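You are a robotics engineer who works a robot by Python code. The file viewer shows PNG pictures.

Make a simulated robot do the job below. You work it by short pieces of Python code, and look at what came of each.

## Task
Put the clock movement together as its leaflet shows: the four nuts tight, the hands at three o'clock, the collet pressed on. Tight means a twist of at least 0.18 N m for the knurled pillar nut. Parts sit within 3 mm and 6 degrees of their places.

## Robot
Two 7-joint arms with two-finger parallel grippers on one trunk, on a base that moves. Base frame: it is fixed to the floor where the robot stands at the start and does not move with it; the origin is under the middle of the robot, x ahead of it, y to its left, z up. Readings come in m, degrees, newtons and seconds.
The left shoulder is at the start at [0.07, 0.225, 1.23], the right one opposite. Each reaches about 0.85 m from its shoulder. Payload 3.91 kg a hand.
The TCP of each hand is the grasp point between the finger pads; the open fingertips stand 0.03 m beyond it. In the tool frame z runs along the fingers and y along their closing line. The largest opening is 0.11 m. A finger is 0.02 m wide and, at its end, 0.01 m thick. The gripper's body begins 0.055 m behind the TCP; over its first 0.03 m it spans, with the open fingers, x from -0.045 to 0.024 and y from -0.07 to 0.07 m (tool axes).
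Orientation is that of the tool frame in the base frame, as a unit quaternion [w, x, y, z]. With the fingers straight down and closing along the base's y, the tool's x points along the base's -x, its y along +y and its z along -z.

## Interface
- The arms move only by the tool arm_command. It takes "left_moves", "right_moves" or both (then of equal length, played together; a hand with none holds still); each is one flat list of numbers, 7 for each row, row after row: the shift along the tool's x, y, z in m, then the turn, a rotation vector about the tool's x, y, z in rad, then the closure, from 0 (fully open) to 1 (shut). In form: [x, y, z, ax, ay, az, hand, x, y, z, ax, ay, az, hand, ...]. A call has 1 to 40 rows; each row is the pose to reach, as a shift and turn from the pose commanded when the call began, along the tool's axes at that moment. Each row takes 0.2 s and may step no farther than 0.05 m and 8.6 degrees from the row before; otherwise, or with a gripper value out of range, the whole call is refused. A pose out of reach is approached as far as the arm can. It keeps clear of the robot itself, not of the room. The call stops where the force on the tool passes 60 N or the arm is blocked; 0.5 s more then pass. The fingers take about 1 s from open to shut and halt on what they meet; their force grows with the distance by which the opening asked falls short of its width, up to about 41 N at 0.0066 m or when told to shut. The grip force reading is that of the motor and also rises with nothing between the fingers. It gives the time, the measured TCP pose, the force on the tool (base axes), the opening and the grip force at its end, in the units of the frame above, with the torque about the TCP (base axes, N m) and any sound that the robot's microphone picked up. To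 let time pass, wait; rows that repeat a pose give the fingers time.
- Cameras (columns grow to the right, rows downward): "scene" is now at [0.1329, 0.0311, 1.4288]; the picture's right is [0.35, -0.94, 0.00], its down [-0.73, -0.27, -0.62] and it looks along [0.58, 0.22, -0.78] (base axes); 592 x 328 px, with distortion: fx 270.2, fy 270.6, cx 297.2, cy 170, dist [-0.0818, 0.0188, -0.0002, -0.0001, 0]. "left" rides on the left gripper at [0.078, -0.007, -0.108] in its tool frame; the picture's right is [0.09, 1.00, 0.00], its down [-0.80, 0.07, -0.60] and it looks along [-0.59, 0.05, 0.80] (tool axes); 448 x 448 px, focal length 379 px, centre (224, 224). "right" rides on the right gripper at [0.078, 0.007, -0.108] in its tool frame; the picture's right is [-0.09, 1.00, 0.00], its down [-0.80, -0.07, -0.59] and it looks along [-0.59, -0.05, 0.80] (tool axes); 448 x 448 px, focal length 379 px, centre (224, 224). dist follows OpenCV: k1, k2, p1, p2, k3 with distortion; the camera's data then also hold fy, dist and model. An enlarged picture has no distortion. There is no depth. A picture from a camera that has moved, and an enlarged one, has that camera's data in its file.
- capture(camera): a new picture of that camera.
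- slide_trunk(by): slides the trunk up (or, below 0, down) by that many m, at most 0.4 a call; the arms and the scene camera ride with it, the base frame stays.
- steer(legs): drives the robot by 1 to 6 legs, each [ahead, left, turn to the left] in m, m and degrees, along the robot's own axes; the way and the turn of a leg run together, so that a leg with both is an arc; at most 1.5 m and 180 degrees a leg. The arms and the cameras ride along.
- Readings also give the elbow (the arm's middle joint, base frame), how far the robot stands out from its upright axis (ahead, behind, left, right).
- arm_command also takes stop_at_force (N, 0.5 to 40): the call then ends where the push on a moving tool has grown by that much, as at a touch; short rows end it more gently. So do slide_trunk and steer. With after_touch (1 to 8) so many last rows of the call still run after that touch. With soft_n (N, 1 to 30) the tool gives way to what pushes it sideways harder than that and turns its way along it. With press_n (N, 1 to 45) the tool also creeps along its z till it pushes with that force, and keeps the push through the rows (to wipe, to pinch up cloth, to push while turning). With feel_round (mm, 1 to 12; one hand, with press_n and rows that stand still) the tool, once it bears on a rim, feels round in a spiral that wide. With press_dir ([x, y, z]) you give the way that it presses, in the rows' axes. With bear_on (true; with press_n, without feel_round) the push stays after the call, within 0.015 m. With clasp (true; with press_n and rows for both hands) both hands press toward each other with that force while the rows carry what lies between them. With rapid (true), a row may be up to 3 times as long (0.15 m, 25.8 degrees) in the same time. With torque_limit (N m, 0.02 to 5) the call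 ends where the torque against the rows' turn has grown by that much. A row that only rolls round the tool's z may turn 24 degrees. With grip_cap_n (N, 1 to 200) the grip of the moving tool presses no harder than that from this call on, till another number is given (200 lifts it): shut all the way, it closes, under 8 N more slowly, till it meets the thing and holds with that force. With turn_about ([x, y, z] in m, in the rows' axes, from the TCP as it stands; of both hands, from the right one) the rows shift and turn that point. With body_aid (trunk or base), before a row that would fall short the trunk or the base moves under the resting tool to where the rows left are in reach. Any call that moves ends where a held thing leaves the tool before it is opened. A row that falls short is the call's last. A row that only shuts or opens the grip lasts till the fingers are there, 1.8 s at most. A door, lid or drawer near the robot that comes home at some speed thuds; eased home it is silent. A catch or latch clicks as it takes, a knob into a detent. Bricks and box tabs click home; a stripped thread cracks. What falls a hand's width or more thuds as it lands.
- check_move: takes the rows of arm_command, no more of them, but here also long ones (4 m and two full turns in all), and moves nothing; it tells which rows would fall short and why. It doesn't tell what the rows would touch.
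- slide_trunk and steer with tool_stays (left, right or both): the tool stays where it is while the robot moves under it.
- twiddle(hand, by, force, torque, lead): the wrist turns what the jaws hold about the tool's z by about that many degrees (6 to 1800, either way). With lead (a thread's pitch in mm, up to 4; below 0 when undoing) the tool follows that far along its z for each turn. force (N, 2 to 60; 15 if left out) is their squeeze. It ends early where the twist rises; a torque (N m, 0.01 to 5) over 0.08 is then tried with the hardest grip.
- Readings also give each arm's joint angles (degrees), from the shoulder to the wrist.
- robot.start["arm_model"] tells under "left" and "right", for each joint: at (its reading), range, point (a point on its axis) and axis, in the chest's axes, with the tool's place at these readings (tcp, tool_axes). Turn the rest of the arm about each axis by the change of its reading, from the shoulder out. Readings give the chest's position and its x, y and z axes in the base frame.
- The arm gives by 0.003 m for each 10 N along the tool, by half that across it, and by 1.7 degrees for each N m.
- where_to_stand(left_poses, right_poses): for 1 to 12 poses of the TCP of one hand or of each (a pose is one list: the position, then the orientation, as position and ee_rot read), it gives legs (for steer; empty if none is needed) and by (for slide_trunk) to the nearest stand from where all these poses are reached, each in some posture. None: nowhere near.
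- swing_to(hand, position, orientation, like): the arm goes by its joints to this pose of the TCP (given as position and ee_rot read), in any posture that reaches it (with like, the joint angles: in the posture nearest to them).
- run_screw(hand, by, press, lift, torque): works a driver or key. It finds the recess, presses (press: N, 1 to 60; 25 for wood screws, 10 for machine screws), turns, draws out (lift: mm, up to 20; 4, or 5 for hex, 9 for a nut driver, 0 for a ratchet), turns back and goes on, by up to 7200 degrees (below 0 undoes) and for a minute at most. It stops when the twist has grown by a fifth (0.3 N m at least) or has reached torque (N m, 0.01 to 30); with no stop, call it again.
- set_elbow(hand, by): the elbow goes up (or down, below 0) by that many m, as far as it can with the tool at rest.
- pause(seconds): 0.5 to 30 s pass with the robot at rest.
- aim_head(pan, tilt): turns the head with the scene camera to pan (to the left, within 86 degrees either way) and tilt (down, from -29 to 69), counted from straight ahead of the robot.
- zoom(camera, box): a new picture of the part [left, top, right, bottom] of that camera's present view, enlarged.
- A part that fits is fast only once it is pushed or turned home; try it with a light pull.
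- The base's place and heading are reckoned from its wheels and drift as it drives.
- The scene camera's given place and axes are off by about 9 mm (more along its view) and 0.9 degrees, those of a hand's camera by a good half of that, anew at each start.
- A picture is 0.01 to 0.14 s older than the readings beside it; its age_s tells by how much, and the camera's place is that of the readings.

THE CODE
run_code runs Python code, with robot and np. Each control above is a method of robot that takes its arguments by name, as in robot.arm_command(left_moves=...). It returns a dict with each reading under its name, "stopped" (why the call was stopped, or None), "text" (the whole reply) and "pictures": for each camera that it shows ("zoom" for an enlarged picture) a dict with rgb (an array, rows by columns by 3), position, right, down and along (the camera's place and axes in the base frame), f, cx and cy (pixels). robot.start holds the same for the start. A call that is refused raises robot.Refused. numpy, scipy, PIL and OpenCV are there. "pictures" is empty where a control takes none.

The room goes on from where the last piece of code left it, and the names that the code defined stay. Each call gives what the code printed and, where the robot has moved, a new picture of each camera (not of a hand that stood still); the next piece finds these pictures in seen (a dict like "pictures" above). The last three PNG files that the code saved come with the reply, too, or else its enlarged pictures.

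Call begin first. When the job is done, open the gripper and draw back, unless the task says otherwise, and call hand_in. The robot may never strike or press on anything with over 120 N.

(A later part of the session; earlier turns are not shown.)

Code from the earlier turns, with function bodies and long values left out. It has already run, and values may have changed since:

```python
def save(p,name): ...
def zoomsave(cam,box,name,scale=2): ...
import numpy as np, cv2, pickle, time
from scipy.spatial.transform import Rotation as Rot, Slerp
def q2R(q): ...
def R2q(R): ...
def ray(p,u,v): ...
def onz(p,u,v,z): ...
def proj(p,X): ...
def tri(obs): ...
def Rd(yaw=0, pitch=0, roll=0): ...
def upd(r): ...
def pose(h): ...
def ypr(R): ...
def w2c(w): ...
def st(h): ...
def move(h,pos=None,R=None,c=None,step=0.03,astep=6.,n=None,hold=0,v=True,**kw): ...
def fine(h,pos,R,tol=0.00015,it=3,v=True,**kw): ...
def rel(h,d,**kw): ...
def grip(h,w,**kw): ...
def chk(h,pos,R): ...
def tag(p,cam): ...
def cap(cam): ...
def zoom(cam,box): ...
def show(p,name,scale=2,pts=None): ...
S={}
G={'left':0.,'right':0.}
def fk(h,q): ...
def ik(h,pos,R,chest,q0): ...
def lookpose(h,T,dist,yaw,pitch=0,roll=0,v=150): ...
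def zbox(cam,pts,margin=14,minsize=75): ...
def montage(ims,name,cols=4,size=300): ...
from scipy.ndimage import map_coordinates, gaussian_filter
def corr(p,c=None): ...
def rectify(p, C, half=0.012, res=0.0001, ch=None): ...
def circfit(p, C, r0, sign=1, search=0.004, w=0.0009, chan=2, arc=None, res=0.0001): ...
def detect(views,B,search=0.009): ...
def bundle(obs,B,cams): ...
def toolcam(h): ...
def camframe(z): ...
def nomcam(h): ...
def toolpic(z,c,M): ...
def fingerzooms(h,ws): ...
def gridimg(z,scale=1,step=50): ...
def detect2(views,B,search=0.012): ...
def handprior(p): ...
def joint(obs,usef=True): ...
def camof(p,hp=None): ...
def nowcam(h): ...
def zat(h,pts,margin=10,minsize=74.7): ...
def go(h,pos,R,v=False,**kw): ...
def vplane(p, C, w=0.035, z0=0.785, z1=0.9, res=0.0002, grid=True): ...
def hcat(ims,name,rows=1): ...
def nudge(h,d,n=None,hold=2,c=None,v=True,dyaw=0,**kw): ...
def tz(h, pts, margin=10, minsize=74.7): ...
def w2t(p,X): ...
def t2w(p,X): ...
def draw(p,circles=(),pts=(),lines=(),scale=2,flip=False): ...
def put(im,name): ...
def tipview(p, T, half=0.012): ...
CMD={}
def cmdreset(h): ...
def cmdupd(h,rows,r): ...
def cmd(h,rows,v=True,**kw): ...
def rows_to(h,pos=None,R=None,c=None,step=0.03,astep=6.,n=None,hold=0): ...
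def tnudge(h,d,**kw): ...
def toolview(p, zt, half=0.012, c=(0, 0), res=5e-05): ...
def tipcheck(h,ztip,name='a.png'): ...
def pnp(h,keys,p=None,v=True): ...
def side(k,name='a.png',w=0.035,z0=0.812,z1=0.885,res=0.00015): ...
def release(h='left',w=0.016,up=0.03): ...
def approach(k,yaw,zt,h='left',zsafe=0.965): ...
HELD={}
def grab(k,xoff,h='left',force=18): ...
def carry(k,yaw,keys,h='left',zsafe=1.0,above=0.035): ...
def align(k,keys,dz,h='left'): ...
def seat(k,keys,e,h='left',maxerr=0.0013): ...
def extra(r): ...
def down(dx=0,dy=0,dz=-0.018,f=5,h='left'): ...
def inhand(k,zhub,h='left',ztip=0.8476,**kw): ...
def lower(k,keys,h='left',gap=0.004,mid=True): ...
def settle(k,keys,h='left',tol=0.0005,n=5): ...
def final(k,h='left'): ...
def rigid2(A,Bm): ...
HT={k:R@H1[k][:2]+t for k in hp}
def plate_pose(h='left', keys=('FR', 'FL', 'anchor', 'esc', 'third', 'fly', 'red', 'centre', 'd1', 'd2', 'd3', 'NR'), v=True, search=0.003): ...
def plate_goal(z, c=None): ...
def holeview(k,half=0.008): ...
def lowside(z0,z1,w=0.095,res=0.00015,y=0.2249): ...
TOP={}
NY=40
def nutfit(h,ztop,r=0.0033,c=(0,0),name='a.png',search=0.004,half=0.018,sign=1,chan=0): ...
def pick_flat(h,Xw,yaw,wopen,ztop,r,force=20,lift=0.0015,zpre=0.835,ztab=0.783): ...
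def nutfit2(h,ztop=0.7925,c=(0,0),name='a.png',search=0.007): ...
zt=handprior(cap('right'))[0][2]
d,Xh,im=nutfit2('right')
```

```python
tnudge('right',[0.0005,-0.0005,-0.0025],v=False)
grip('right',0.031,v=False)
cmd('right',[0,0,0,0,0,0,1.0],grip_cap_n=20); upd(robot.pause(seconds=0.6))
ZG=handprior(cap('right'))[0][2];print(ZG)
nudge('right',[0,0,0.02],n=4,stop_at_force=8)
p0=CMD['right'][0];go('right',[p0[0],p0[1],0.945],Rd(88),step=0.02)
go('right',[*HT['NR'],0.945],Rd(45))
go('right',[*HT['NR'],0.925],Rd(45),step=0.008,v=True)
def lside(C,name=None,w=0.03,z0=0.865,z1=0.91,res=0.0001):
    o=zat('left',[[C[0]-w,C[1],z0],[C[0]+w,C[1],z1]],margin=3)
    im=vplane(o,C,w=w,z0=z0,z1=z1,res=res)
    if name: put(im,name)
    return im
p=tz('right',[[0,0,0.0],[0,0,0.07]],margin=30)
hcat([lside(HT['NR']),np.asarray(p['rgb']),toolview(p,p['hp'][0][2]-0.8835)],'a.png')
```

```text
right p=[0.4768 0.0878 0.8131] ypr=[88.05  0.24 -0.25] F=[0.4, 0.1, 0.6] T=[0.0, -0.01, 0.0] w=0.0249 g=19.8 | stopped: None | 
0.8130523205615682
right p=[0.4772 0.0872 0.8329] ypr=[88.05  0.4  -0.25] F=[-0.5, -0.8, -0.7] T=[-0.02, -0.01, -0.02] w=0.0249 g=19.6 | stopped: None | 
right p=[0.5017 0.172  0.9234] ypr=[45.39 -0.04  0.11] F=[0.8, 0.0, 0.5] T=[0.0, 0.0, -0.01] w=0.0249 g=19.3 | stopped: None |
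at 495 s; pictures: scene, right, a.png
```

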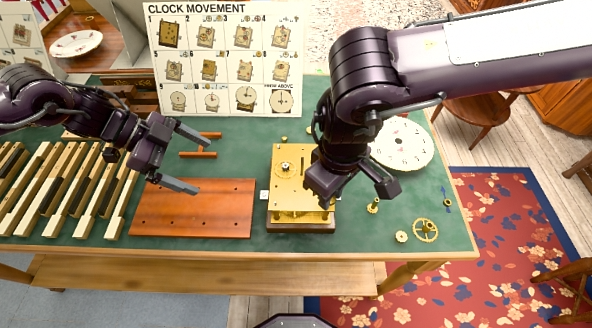

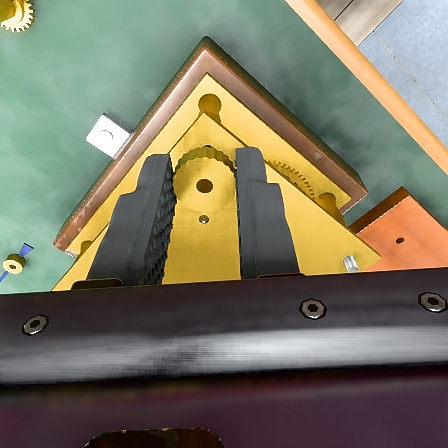

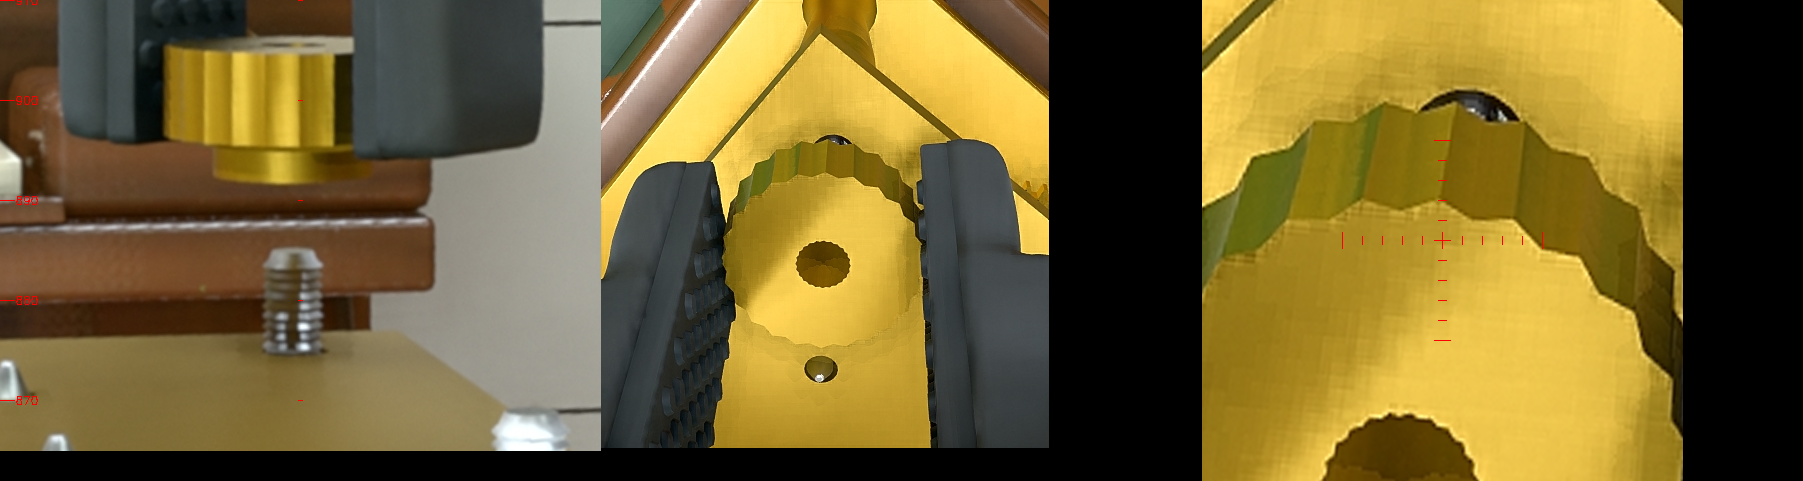

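```python
def nut_inhand(h,zt):
    p=tz(h,[[0,0,zt]],margin=30);C=t2w(p,[0,0,zt])
    Xh,rr,e_=circfit(p,C,0.0034,search=0.003,chan=0,w=0.0006,sign=0);d=w2t(p,Xh);print('in hand',(d*1000).round(2),round(rr*1000,2),round(e_*1000,2));return d
nut_inhand('right',ZG-0.7935)
nudge('right',[0,0.0006,-0.004],n=4)
a0=lside(HT['NR'])
nudge('right',[0,0,-0.008],n=8,stop_at_force=3)
p=tz('right',[[0,0,0.0],[0,0,0.07]],margin=30)
hcat([a0,lside(HT['NR']),np.asarray(p['rgb'])],'a.png');print(p['hp'][0])
```

```text
in hand [-0.43  0.02 19.55] 3.38 0.02
right p=[0.4992 0.1716 0.921 ] ypr=[45.39 -0.04  0.11] F=[-0.6, -0.5, -0.1] T=[0.02, 0.02, 0.01] w=0.0249 g=19.6 | stopped: None | 
right p=[0.4997 0.172  0.9141] ypr=[45.28 -0.15  0.06] F=[1.7, -1.3, 0.2] T=[-0.01, -0.06, 0.03] w=0.0249 g=20.0 | stopped: None | 
[0.4999 0.1723 0.914 ]
at 498 s; pictures: scene, right, a.png
```

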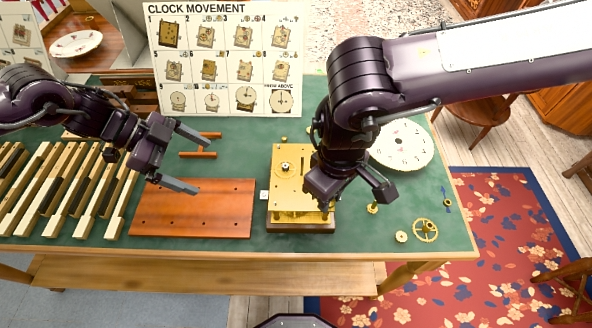

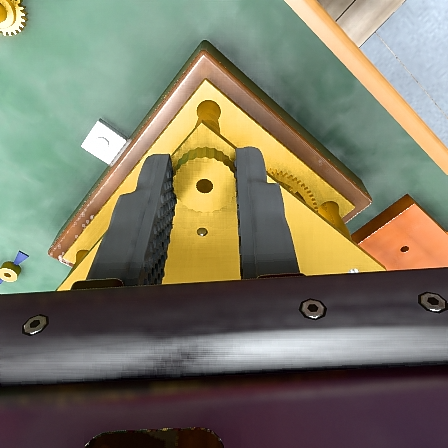

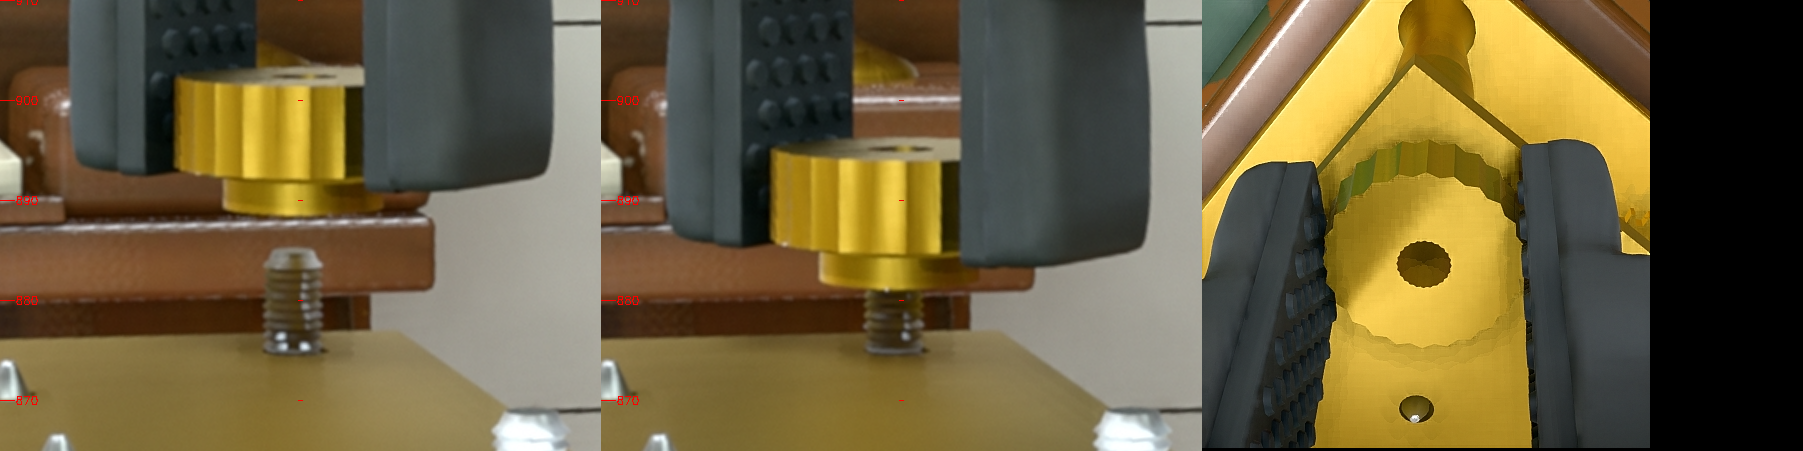

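```python
nudge('right',[0.0006,-0.0002,-0.005],n=8,stop_at_force=3)
upd(robot.pause(seconds=0.5));print(st('right'))
put(lside(HT['NR']),'a.png')
```

```text
right p=[0.5002 0.1714 0.9112] ypr=[45.28 -0.15  0.06] F=[1.4, -3.2, 1.3] T=[-0.06, -0.04, -0.05] w=0.0244 g=19.0 | stopped: stopped in row 7 (right hand): the force on the tool changed by as much as was asked; the commanded pose now lies on the row's line, as far along as the tool got | 
right p=[0.5002 0.1714 0.9112] ypr=[45.28  0.    0.  ] F=[0.5, -2.5, 1.6] T=[-0.1, -0.02, 0.0] w=0.0244 g=19.9
at 501 s; pictures: scene, a.png
```

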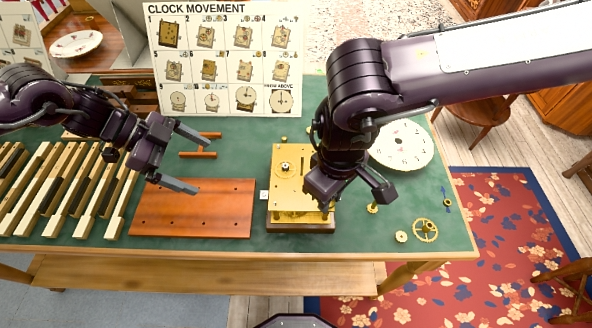

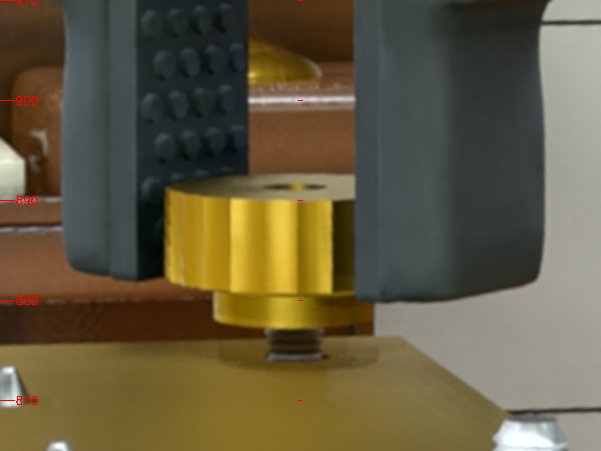

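```python
nudge('right',[0.0002,-0.0007,-0.0005],stop_at_force=4)
r=upd(robot.twiddle(hand='right',by=720,force=15,torque=0.26,lead=1.0));print(st('right'));print(extra(r),r['stopped']);cmdreset('right');G['right']=w2c(S['right_width'])
put(lside(HT['NR']),'a.png')
```

```text
right p=[0.5002 0.1714 0.9112] ypr=[45.28  0.    0.  ] F=[1.5, -2.6, 1.1] T=[-0.07, 0.01, 0.0] w=0.0244 g=20.0 | stopped: None | 
right p=[0.501  0.1733 0.9097] ypr=[45.18  0.11 -0.57] F=[-0.5, 1.1, 0.3] T=[-0.02, 0.01, 0.0] w=0.0385 g=0.0
fingers rolled: 720.0 | strokes: 5 None
at 550 s; pictures: scene, right, a.png
```

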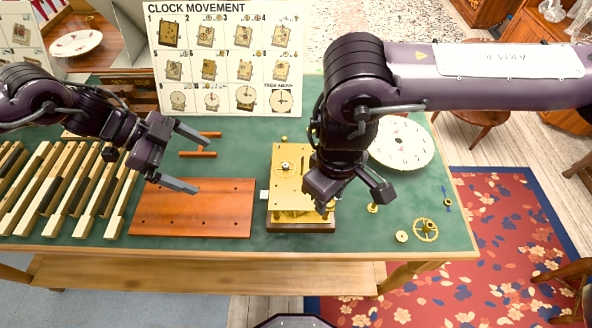

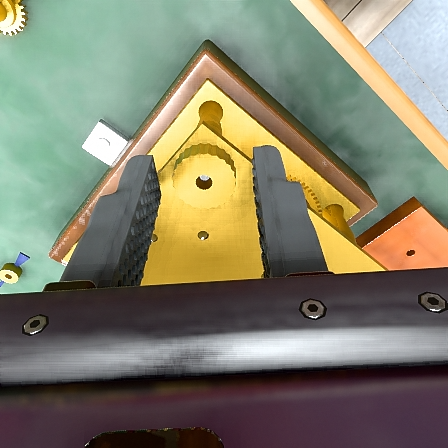

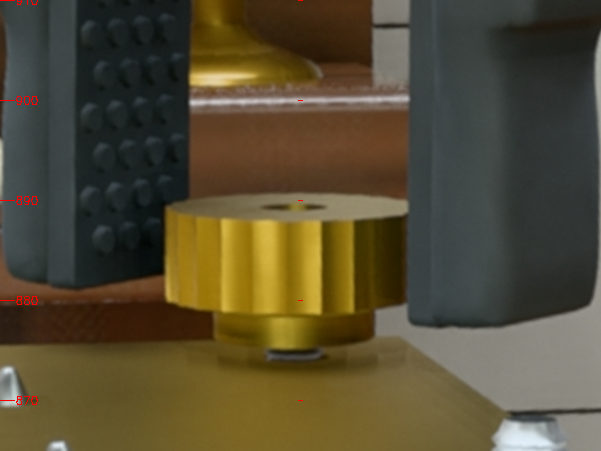

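```python
def twid(h,by,torque=0.26,force=15):
    r=upd(robot.twiddle(hand=h,by=by,force=force,torque=torque,lead=1.0));print(st(h));print(extra(r),r['stopped']);cmdreset(h);G[h]=w2c(S[h+'_width']);return r
r=twid('right',900)
put(lside(HT['NR']),'a.png')
```

```text
right p=[0.5006 0.1728 0.9084] ypr=[44.92 -0.04 -0.51] F=[-0.1, -1.2, 0.0] T=[-0.01, 0.05, 0.0] w=0.0389 g=0.1
fingers rolled: 900.0 | strokes: 6 None
at 611 s; pictures: scene, a.png
```

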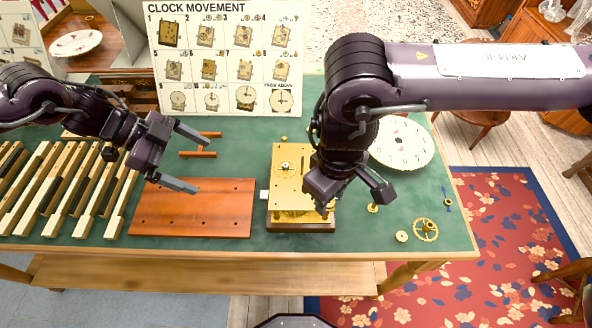

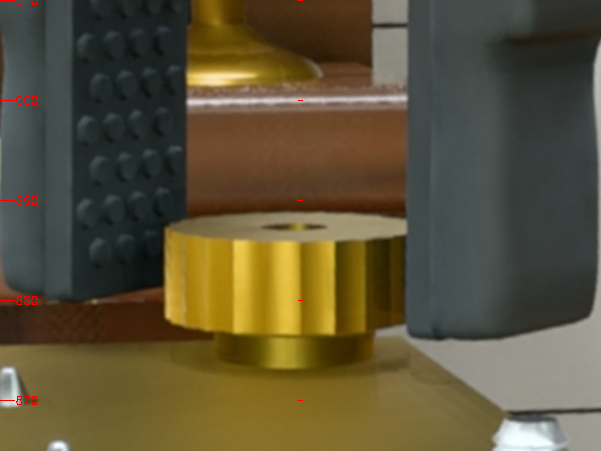

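```python
a0=lside(HT['NR'])
r=twid('right',360)
hcat([a0,lside(HT['NR'])],'a.png')
```

```text
right p=[0.5015 0.1733 0.9079] ypr=[45.02  0.39 -0.95] F=[-0.8, 0.2, 0.0] T=[0.02, -0.01, 0.04] w=0.0396 g=0.0
fingers rolled: 360.0 | strokes: 3 None
at 641 s; pictures: scene, a.png
```

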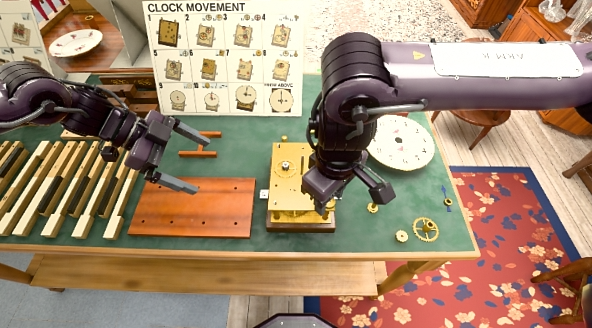

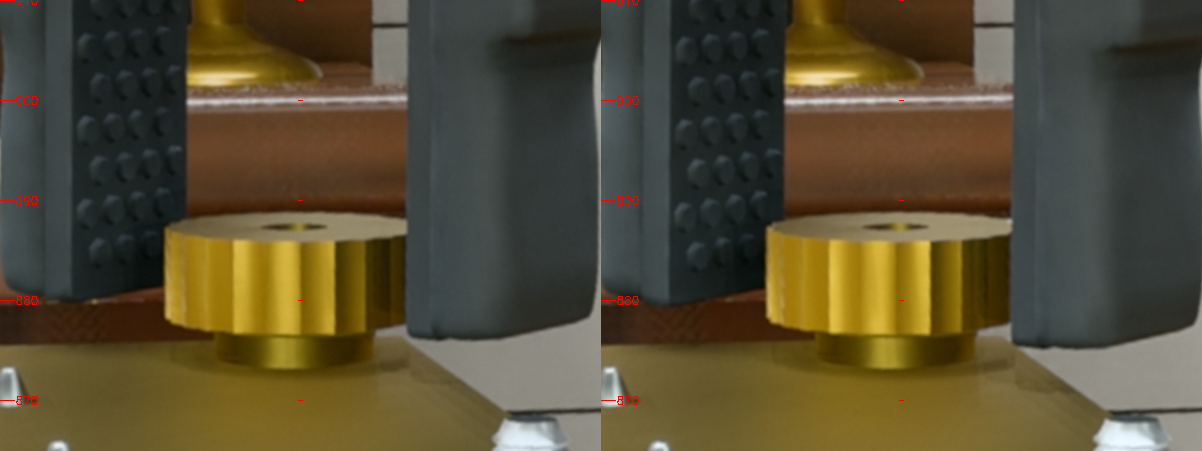

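```python
def meanT(h,n=6):
    T=[];F=[]
    for i in range(n):
        upd(robot.pause(seconds=0.5));T.append(S[h+'_torque']);F.append(S[h+'_wrist_force'])
    return np.mean(T,0),np.mean(F,0)
def tighten(h,goal=0.26,stepdeg=3,maxdeg=45):
    T0,F0=meanT(h,4)
    cmd(h,[0,0,0,0,0,0,1.0],grip_cap_n=200);upd(robot.pause(seconds=0.5))
    print('free',T0,'gripped',meanT(h,3))
    tot=0;log=[]
    while tot<maxdeg:
        a=np.radians(stepdeg)
        r=cmd(h,[0,0,0,0,0,a/2,1,0,0,0,0,0,a,1,0,0,0,0,0,a,1],v=False,torque_limit=0.3);tot+=stepdeg
        T,F=meanT(h,3);log.append((tot,round(T[2]-T0[2],3),round(float(ypr(pose(h)[1])[0]),1)))
        if 'crack' in r['text'] or 'sound' in r['text']: print(extra(r))
        if r['stopped'] or T[2]-T0[2]>goal: break
    print(log);return log
log=tighten('right')
put(lside(HT['NR']),'a.png')
```

```text
right p=[0.5004 0.1726 0.9086] ypr=[45.03  0.11 -0.57] F=[0.2, 0.3, 0.5] T=[-0.02, -0.03, -0.01] w=0.0244 g=42.0 | stopped: None | 
free [0.005  0.0025 0.0125] gripped (array([-0.0167,  0.0233, -0.0067]), array([ 0.1333, -0.1333,  0.3   ]))
[(3, np.float64(0.068), 42.1), (6, np.float64(0.064), 39.0), (9, np.float64(0.058), 36.4), (12, np.float64(0.064), 33.1), (15, np.float64(0.097), 30.1), (18, np.float64(0.101), 27.0), (21, np.float64(0.071), 24.2), (24, np.float64(0.078), 21.0), (27, np.float64(0.098), 18.1), (30, np.float64(0.084), 15.4), (33, np.float64(0.108), 12.2), (36, np.float64(0.108), 9.1), (39, np.float64(0.084), 7.8), (42, np.float64(0.091), 6.8), (45, np.float64(0.101), 6.0)]
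at 685 s; pictures: scene, right, a.png
```

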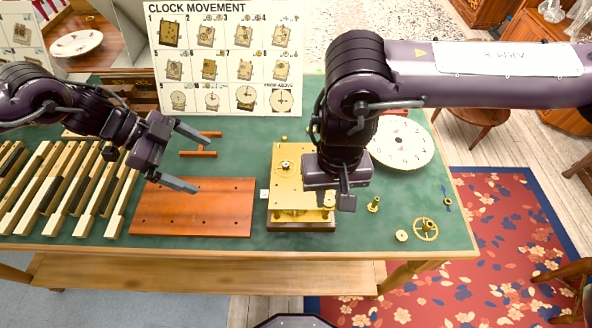

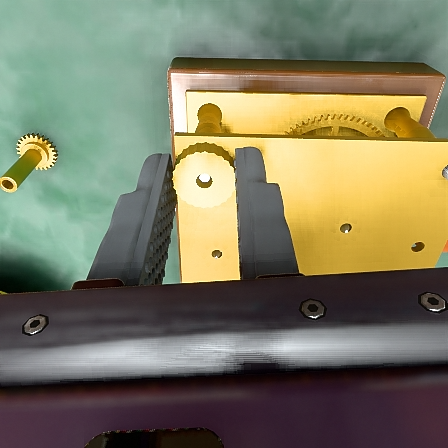

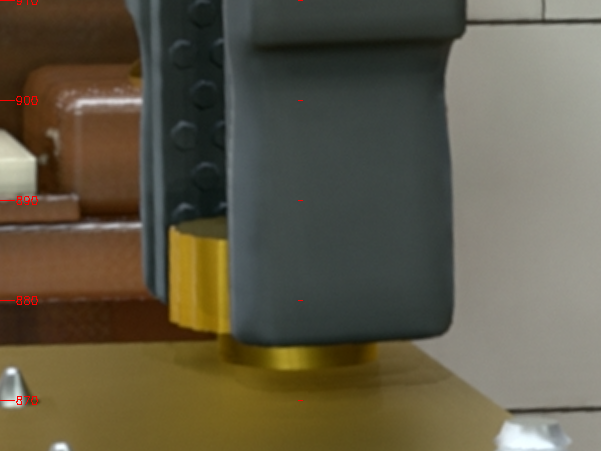

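```python
grip('right',0.036,v=False);upd(robot.pause(seconds=0.5));cmdreset('right')
go('right',[*HT['NR'],0.9085],Rd(135),v=True)
def knurl(h,ztop=0.8865):
    p=tz(h,[[0,0,0.022]],margin=45);zt=p['hp'][0][2]-ztop
    return toolview(p,zt,half=0.016,res=0.00008)
T0,F0=meanT('right',4)
cmd('right',[0,0,0,0,0,0,1.0],grip_cap_n=200);upd(robot.pause(seconds=0.5))
ims=[knurl('right')]
for i in range(3):
    a=np.radians(7);r=cmd('right',[0,0,0,0,0,a/3,1,0,0,0,0,0,2*a/3,1,0,0,0,0,0,a,1,0,0,0,0,0,a,1],v=False,torque_limit=0.3)
    print(meanT('right',4)[0]-T0,ypr(pose('right')[1]),extra(r));ims.append(knurl('right'))
hcat(ims,'a.png')
```

```text
right p=[0.5082 0.1708 0.9075] ypr=[134.61   0.82  -0.71] F=[0.3, 0.7, -0.1] T=[0.01, 0.03, -0.02] w=0.0354 g=0.1 | stopped: None | 
right p=[0.5061 0.1684 0.9068] ypr=[134.72   0.53  -0.22] F=[-5.3, -6.1, 0.7] T=[-0.1, -0.05, 0.06] w=0.0245 g=40.6 | stopped: None | 
[-0.2     0.1475  0.1675] [128.0492   0.4596   0.1585] right joints allow a turn about the tool's z of: [120.0, -240.0]
[-0.19    0.1975 -0.0125] [121.0229   0.7247   0.117 ] right joints allow a turn about the tool's z of: [110.0, -250.0]
[-0.31    0.2675  0.0575] [113.9242   0.6344   0.1344] right joints allow a turn about the tool's z of: [100.0, -260.0]
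at 706 s; pictures: scene, right, a.png
```

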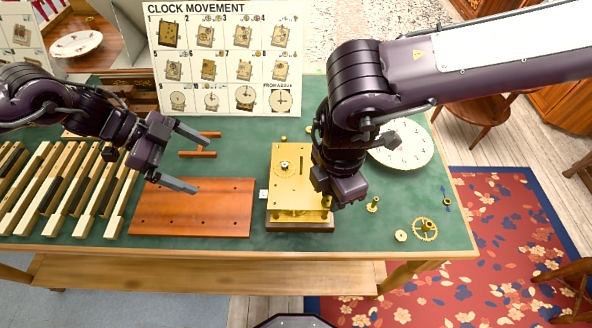

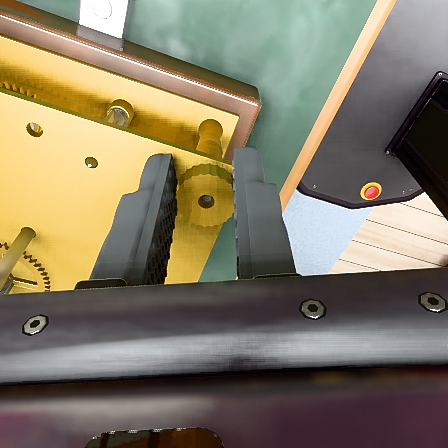

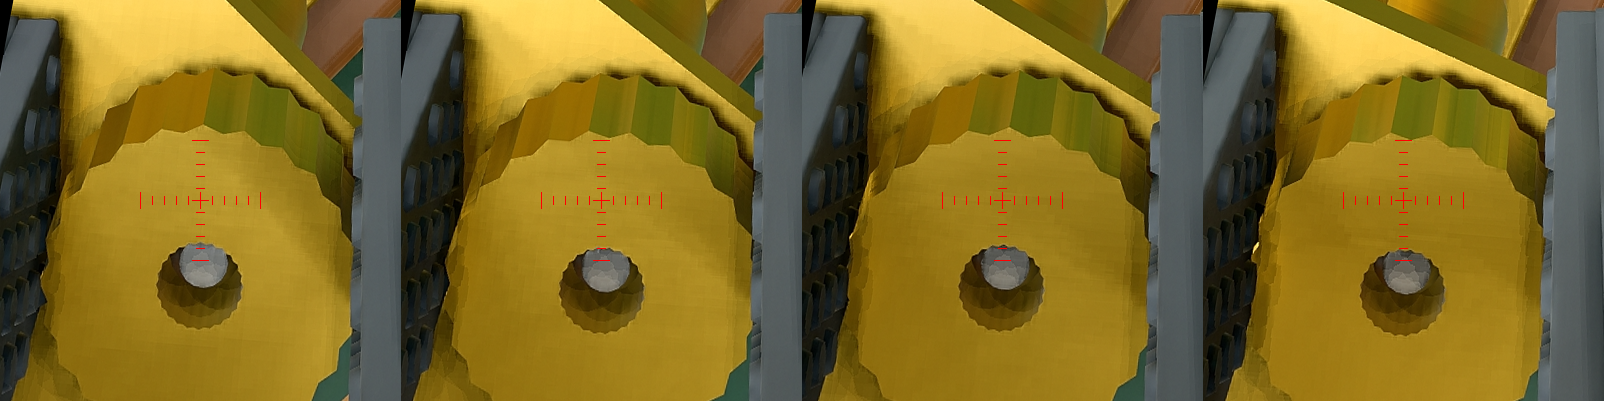

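```python
grip('right',0.040);upd(robot.pause(seconds=0.5));print(st('right'));cmdreset('right')
def centre_on_nut(h,ztop=0.8865,n=3,tol=0.0006):
    for i in range(n+1):
        t=handprior(cap(h))[0];zt=t[2]-ztop
        p=tz(h,[[0,0,zt]],margin=45);Xh,rr,e_=circfit(p,t2w(p,[0,0,zt]),0.0034,search=0.009 if i==0 else 0.004,chan=0,w=0.0006,sign=0);d=w2t(p,Xh)
        print('nut',Xh,(d*1000).round(2),round(rr*1000,2),round(e_*1000,2))
        if not(0.0032<rr<0.0036 and e_<0.00008): print('bad fit');return None
        if np.hypot(*d[:2])<tol or i==n: return d
        tnudge(h,[d[0]*0.85,d[1]*0.85,0],v=False,stop_at_force=4)
d=centre_on_nut('right')
put(knurl('right'),'a.png')
```

```text
right p=[0.5027 0.1663 0.9061] ypr=[113.67   0.86   0.26] F=[0.5, -0.4, 0.5] T=[0.01, 0.04, 0.01] w=0.04 g=0.1 | stopped: None | 
right p=[0.5026 0.1663 0.9061] ypr=[113.99   0.95   0.2 ] F=[0.5, -0.4, -0.3] T=[0.02, -0.01, 0.04] w=0.04 g=0.0
nut [0.5005 0.1724 0.8865] [-6.76 -1.95 19.39] 3.38 0.02
nut [0.5109 0.1737 0.8865] [ 3.08 -1.72 20.93] 3.23 0.15
bad fit
at 710 s; pictures: scene, right, a.png
```

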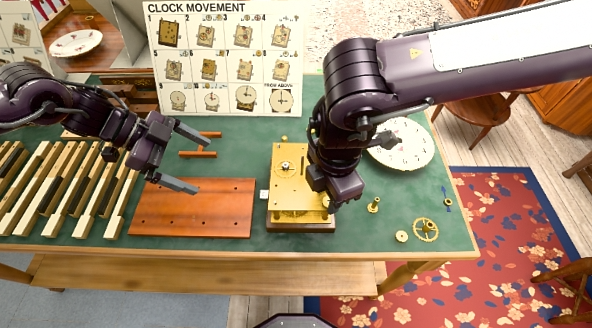

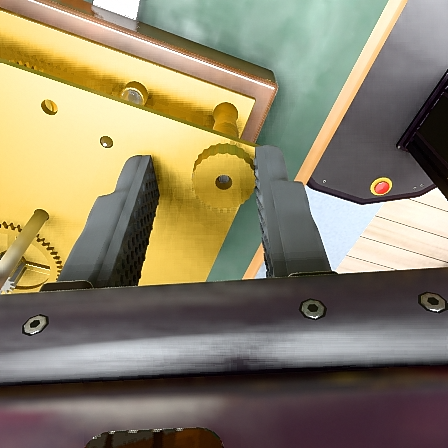

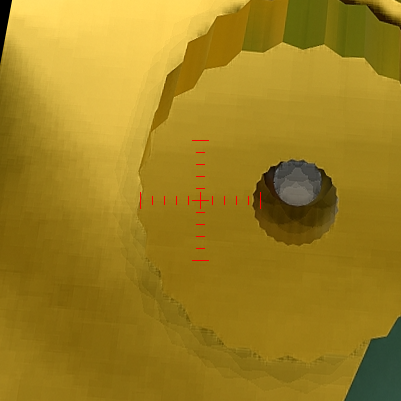

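```python
r=upd(robot.pause(seconds=1));print(r['text'])
print(robot.check_move(right_moves=[0,0,0,0,0,0,G['right']])['text'])
```

```text
time_s: 710.7
left_position: [0.5735, 0.4529, 0.9163]
left_ee_rot: [0.276, 0.651, 0.651, -0.275]
left_wrist_force: [0.5, 0.2, -0.4]
left_mean force: [-0.22, 0.06, -0.12]
left_torque: [-0.02, 0.02, -0.02]
left_width: 0.1099
left_grasp_force: 0.1
left_joint angles: [109.9, 72.1, -121.0, 108.0, -46.4, 37.3, 45.2]
left_elbow: [0.2942, 0.73, 1.1838]
right_position: [0.5079, 0.1768, 0.9077]
right_ee_rot: [-0.005, 0.838, -0.545, 0.007]
right_wrist_force: [-1.1, -0.8, -0.5]
right_mean force: [-0.36, -0.32, 0.2]
right_torque: [-0.01, 0.01, -0.01]
right_width: 0.0401
right_grasp_force: 0.3
right_joint angles: [116.7, 24.0, -115.4, 119.1, -65.3, 13.4, 69.1]
right_elbow: [0.444, -0.108, 1.2781]
trunk travel left (down, up): [-0.651, 0.289]
robot x, y, heading: [0.1199, 0.224, 0.1]
stands out: [0.523, 0.265, 0.597, 0.381]
chest position: [0.1252, 0.2411, 1.1575]
chest axes: [[1.0, 0.0001, -0.0036], [-0.0001, 0.9999, -0.0161], [0.0036, 0.0161, 0.9999]]
head pan, tilt: [0.0, 55.1]
every row is in reach
at 711 s; pictures: scene
```

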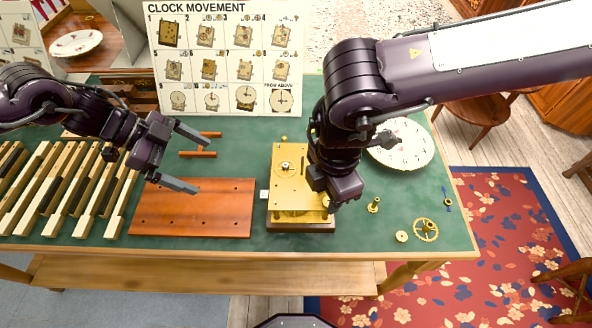

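```python
cmdreset('right')
move('right',[0.5005,0.1724,0.9088],Rd(114),step=0.003,hold=2,stop_at_force=4)
d=centre_on_nut('right')
print(st('right'))
put(knurl('right'),'a.png')
```

```text
right p=[0.4995 0.173  0.9071] ypr=[113.83  -0.03   0.16] F=[0.2, -0.3, -0.1] T=[0.01, -0.02, -0.01] w=0.0402 g=0.0 | stopped: None | 
nut [0.5004 0.1717 0.8865] [ 0.47 -1.26 19.98] 3.35 0.02
nut [0.5003 0.173  0.8865] [-1.01 -0.08 22.02] 3.38 0.03
nut [0.5013 0.1724 0.8865] [ 0.51 -0.04 20.89] 3.36 0.02
right p=[0.5017 0.1725 0.9073] ypr=[113.99   0.06   0.1 ] F=[-0.2, 0.1, -0.1] T=[0.01, 0.03, -0.01] w=0.0402 g=0.0
at 713 s; pictures: scene, right, a.png
```

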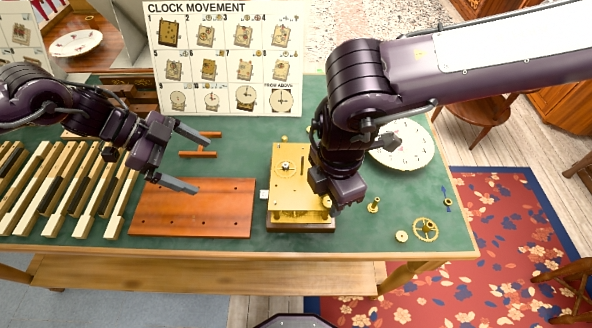

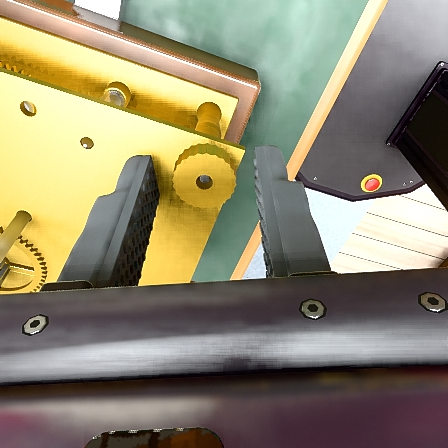

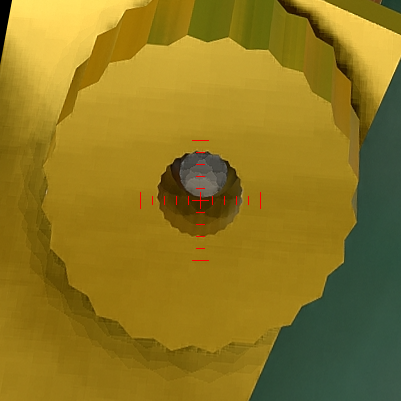

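```python
def knurl_phase(h,ztop=0.8865):
    t=handprior(cap(h))[0];zt=t[2]-ztop
    p=tz(h,[[0,0,zt]],margin=45);Xh,rr,e_=circfit(p,t2w(p,[0,0,zt]),0.0034,search=0.003,chan=0,w=0.0006,sign=0);d=w2t(p,Xh)
    th=np.radians(np.arange(-45,45,0.5));rr=np.linspace(0.0121,0.0129,9)
    X=np.stack([d[0]+rr[:,None]*np.cos(th),d[1]+rr[:,None]*np.sin(th),d[2]+0*rr[:,None]*th],-1)
    uv=proj(p,t2w(p,X));g=np.asarray(p['rgb'])[...,0].astype(float)
    v=map_coordinates(g,[uv[...,1],uv[...,0]],order=1).mean(0);v-=np.polyval(np.polyfit(th,v,2),th)
    c=(v*np.exp(1j*24*th)).mean()
    return round(float(np.degrees(np.angle(c))/24),1),round(float(abs(c)),1),(d[:2]*1000).round(1)
def turn(h,deg,**kw):
    a=np.radians(deg);n=int(max(1,np.ceil(abs(deg)/2)));rows=[]
    for i in range(1,n+1): rows+=[0,0,0,0,0,a*i/n,G[h]]
    rows+=[0,0,0,0,0,a,G[h]]*2
    return cmd(h,rows,v=False,**kw)
T0,F0=meanT('right',4)
cmd('right',[0,0,0,0,0,0,1.0],grip_cap_n=200);upd(robot.pause(seconds=0.5))
print(knurl_phase('right'))
for i in range(6):
    r=turn('right',4,torque_limit=0.3);T,F=meanT('right',4)
    print(i,(T-T0).round(3),F.round(1),ypr(pose('right')[1]).round(1),knurl_phase('right'),S['right_width'],S['right_grasp_force'])
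    if r['stopped'] or T[2]-T0[2]>0.26: break
put(knurl('right'),'a.png')
```

```text
right p=[0.5013 0.1717 0.9102] ypr=[113.83  -0.03   0.16] F=[-1.4, -1.5, 0.3] T=[-0.02, 0.03, -0.07] w=0.0231 g=41.0 | stopped: None | 
(-5.2, 11.6, array([-0.6, -0.1]))
right p=[0.5011 0.1721 0.9101] ypr=[110.11   0.1    0.35] F=[0.0, -3.1, 2.0] T=[-0.03, -0.08, 0.01] w=0.023 g=41.0 | stopped: stopped in row 4 (right hand): the torque grew by the amount asked; the commanded pose is now the measured one | 
0 [-0.005  0.005  0.015] [ 0.5 -2.2  1.3] [110.1   0.1   0.3] (6.7, 11.5, array([-0.3, -0.1])) 0.023 41.0
at 721 s; pictures: scene, right, a.png
```

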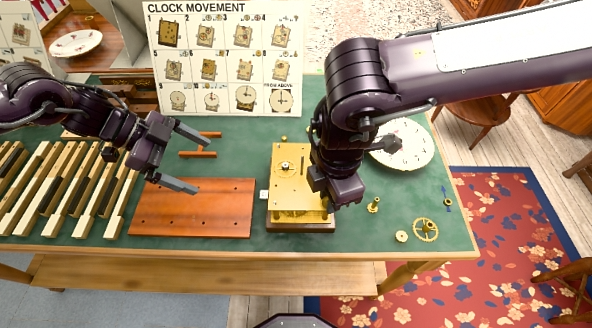

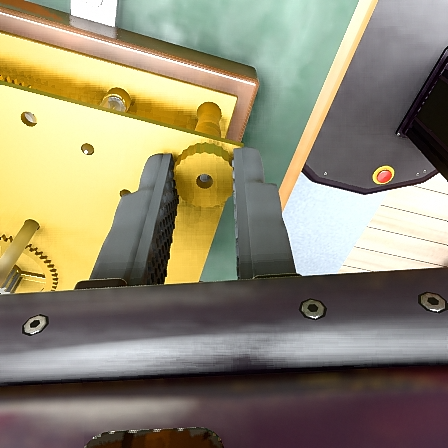

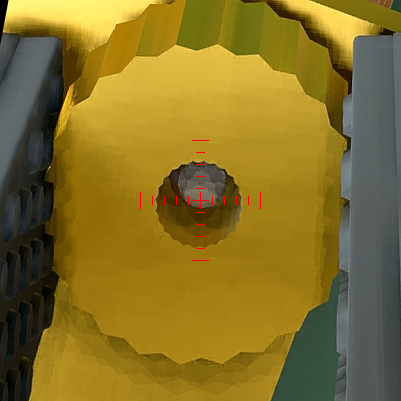

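```python
def slowturn(h,deg,per,lim):
    n=int(round(deg/per));rows=[]
    for i in range(1,n+1): rows+=[0,0,0,0,0,np.radians(per*i),G[h]]
    y0=ypr(Rot.from_matrix(handprior(cap(h))[1]))[0];k0=knurl_phase(h)
    r=upd(robot.arm_command(**{h+'_moves':[float(x) for x in rows]},torque_limit=lim));cmdreset(h)
    Tend=S[h+'_torque'][2]
    y1=ypr(Rot.from_matrix(handprior(cap(h))[1]))[0];k1=knurl_phase(h)
    dy=(y0-y1+180)%360-180; nut=((k1[0]-k0[0])+dy+7.5)%15-7.5
    print(f"lim {lim} hand {dy:.1f} nut(mod15) {nut:.1f} Tend {Tend} F {S[h+'_wrist_force']} w {S[h+'_width']} {k1}",r['stopped'],[x for x in extra(r).split(' | ') if 'joints allow' not in x])
    return r,dy,nut
slowturn('right',10,0.5,0.22)
slowturn('right',10,1.0,0.27);
```

```text
lim 0.22 hand 0.5 nut(mod15) 0.2 Tend 0.0 F [2.7, -1.6, -0.4] w 0.023 (6.4, 10.6, array([ 0.4, -0. ])) stopped in row 3 (right hand): the torque grew by the amount asked; the commanded pose is now the measured one []
lim 0.27 hand 0.6 nut(mod15) 0.6 Tend -0.01 F [3.0, -3.0, 0.3] w 0.023 (6.4, 11.7, array([1. , 0.1])) stopped in row 3 (right hand): the torque grew by the amount asked; the commanded pose is now the measured one []
at 723 s; pictures: scene, 1006_zoom.png, 1009_zoom.png, 1013_zoom.png
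```

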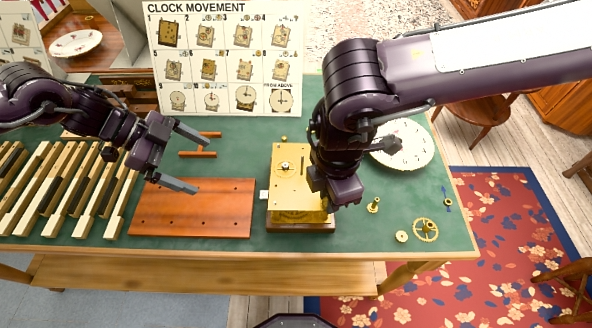

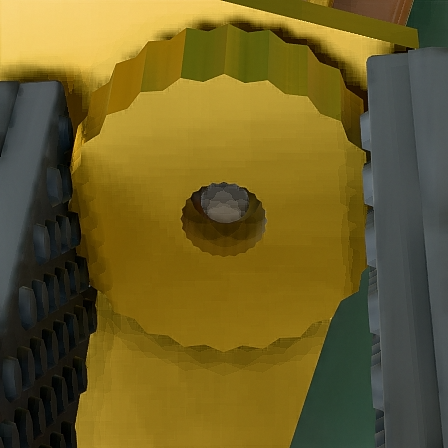

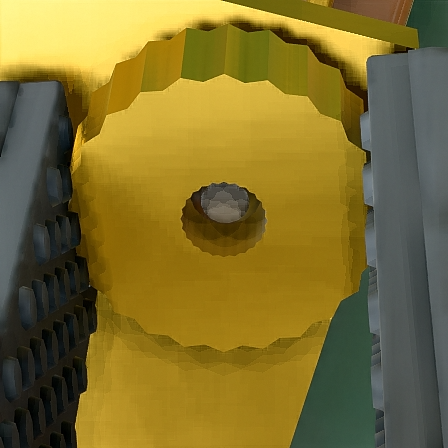

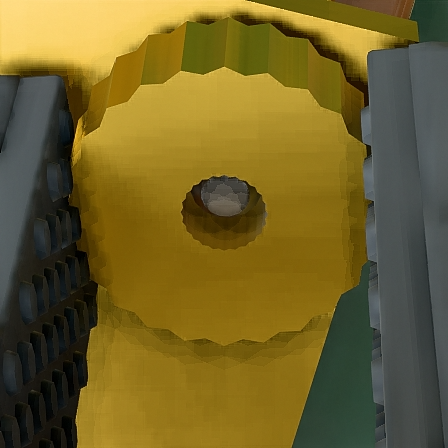

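```python
def static_test(h,T0,goal=0.22,step=0.3,nmax=12):
    k0=knurl_phase(h)[0];y0=ypr(Rot.from_matrix(handprior(cap(h))[1]))[0]
    for i in range(nmax):
        r=upd(robot.arm_command(**{h+'_moves':[0,0,0,0,0,float(np.radians(step)),G[h]]*2}));t1=S[h+'_torque'][2]
        T,F=meanT(h,3);y1=ypr(Rot.from_matrix(handprior(cap(h))[1]))[0]
        print(i,'T',t1,round(T[2]-T0[2],3),F.round(1),'hand',round(y0-y1,1),[x for x in extra(r).split(' | ') if 'joints allow' not in x])
        if T[2]-T0[2]>goal: break
    print('knurl',k0,knurl_phase(h)[0])
static_test('right',T0)
put(knurl('right'),'a.png')
```

```text
0 T -0.05 0.003 [ 2.9 -2.5  0.4] hand -0.0 []
1 T 0.16 0.107 [ 3.2 -1.9 -0. ] hand 0.2 []
2 T 0.15 0.1 [ 3.5 -3.1  0.5] hand 0.2 []
3 T 0.14 0.107 [ 2.7 -3.3  0.7] hand 0.6 []
4 T 0.18 0.113 [ 3.1 -3.5  0.5] hand 1.1 []
5 T 0.26 0.11 [ 3.  -2.8  0.8] hand 1.4 []
6 T 0.18 0.103 [ 3.5 -3.1 -0.1] hand 1.8 []
7 T 0.12 0.073 [ 2.8 -3.5  0.1] hand 1.8 []
8 T 0.18 0.113 [ 3.2 -3.3  0.4] hand 2.3 []
9 T 0.18 0.127 [ 0.7 -3.2  0.3] hand 2.5 []
10 T 0.18 0.13 [ 3.3 -3.1 -0.1] hand 2.9 []
11 T 0.1 0.09 [ 3.4 -3.2 -0.5] hand 3.0 []
knurl 6.4 6.3
at 747 s; pictures: scene, right, a.png
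```

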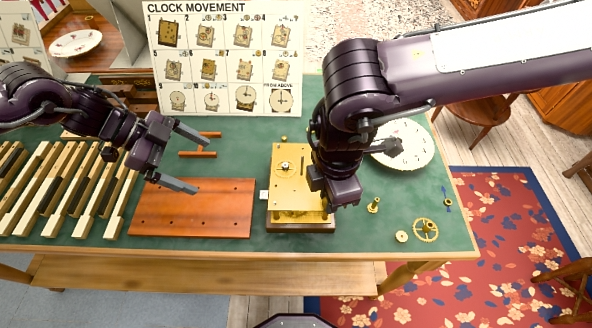

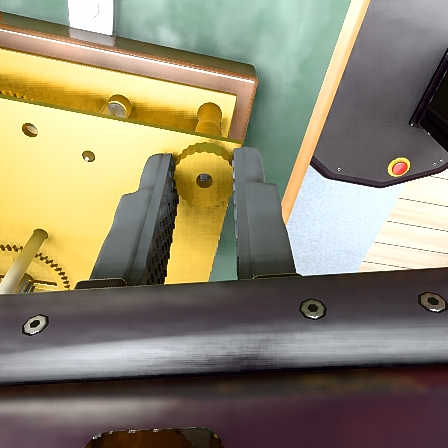

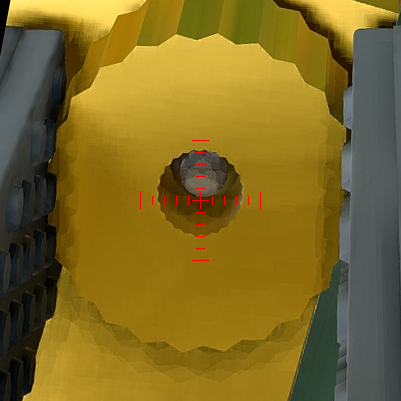

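```python
print(T0)
for i in range(8):
    r,dy,nut=slowturn('right',3,1.0,0.25)
    if r['stopped']: break
put(knurl('right'),'a.png')
```

```text
[0.     0.0025 0.    ]
lim 0.25 hand 0.7 nut(mod15) 0.5 Tend -0.01 F [3.4, -3.6, 0.1] w 0.023 (6.1, 12.8, array([ 0.8, -0. ])) stopped in row 3 (right hand): the torque grew by the amount asked; the commanded pose is now the measured one []
at 747 s; pictures: scene, a.png
```

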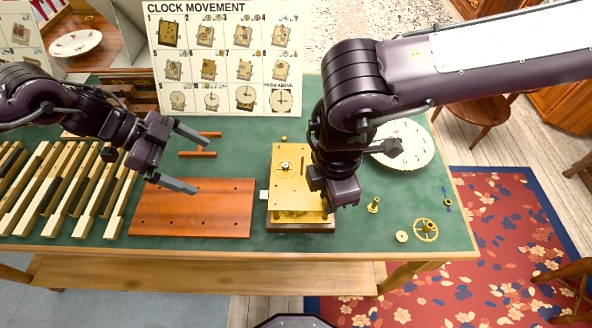

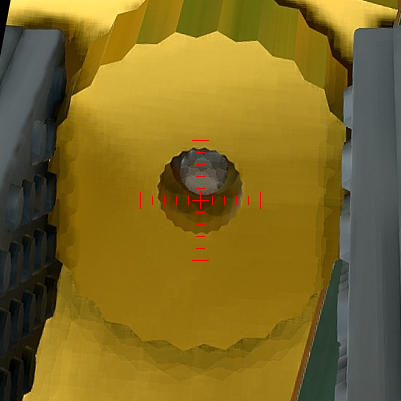

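```python
def letgo(h,w=0.040,up=0.04):
    grip(h,w,v=False);upd(robot.pause(seconds=0.5));cmdreset(h)
    nudge(h,[0,0,up],v=False,stop_at_force=5);cmdreset(h)
def pick_nut(h,X,yaw,zsafe=0.95):
    p0=CMD[h][0]
    if p0[2]<zsafe-0.002: go(h,[p0[0],p0[1],zsafe],None)
    if go(h,[*X[:2],zsafe],Rd(yaw),c=w2c(0.040)) is None: return
    if go(h,[*X[:2],0.84],Rd(yaw),step=0.015) is None: return
    d,Xh,im=nutfit2(h,0.7935,name=None)
    tnudge(h,[d[0],d[1],handprior(cap(h))[0][2]-0.8135],v=False,stop_at_force=4,n=8)
    d,Xh,im=nutfit2(h,0.7935,name=None,search=0.003)
    if np.hypot(*d[:2])>0.0007:
        tnudge(h,[d[0]*.8,d[1]*.8,0],v=False); d,Xh,im=nutfit2(h,0.7935,name=None,search=0.003)
    if np.hypot(*d[:2])>0.002: print('not centred');return
    grip(h,0.031,v=False)
    cmd(h,[0,0,0,0,0,0,1.0],grip_cap_n=20); upd(robot.pause(seconds=0.6))
    zg=handprior(cap(h))[0][2]
    nudge(h,[0,0,0.02],n=4,stop_at_force=8,v=False)
    HELD['zg']=zg;HELD['nut']=nut_inhand(h,zg-0.7935)
    return zg
def over_stud(h,k,yaw,zsafe=0.945):
    p0=CMD[h][0];go(h,[p0[0],p0[1],zsafe],None,step=0.02)
    R=Rd(yaw);T=np.r_[HT[k],0]-R.apply([*HELD['nut'][:2],0])
    if go(h,[*T[:2],zsafe],R) is None: return
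    go(h,[*T[:2],HELD['zg']+0.1075],R,step=0.008,v=True)
def studview(h,k):
    p=tz(h,[[0,0,0.0],[0,0,0.07]],margin=30)
    print('prior err mm',((np.r_[HT[k],0]-t2w(p,HELD['nut']))[:2]*1000).round(2))
    hcat([lside(HT[k]),np.asarray(p['rgb'])],'a.png')
letgo('right')
pick_nut('right',[0.468,0.0035],88)
over_stud('right','NL',80,zsafe=0.985)
studview('right','NL')
```

```text
hand [0.4697 0.001  0.8372] world [0.4667 0.0027 0.7935] tool [-1.6   3.23 43.67] r 12.28 0.04
hand [0.4673 0.0011 0.8161] world [0.4676 0.0029 0.7935] tool [-1.84 -0.14 22.56] r 12.38 0.05
hand [0.4673 0.0046 0.8143] world [0.4673 0.0033 0.7935] tool [ 1.33  0.03 20.81] r 12.31 0.06
right p=[0.4672 0.0041 0.8133] ypr=[87.89  0.48 -0.17] F=[0.1, -0.3, 0.3] T=[0.02, -0.02, 0.01] w=0.0247 g=20.0 | stopped: None | 
in hand [ 0.94  0.04 20.85] 3.36 0.02
right p=[0.5023 0.2787 0.9227] ypr=[80.18 -0.07  0.09] F=[-0.2, 0.1, -0.4] T=[0.01, 0.02, -0.04] w=0.0247 g=20.2 | stopped: None | 
prior err mm [-2.35 -1.64]
at 772 s; pictures: scene, right, a.png
```

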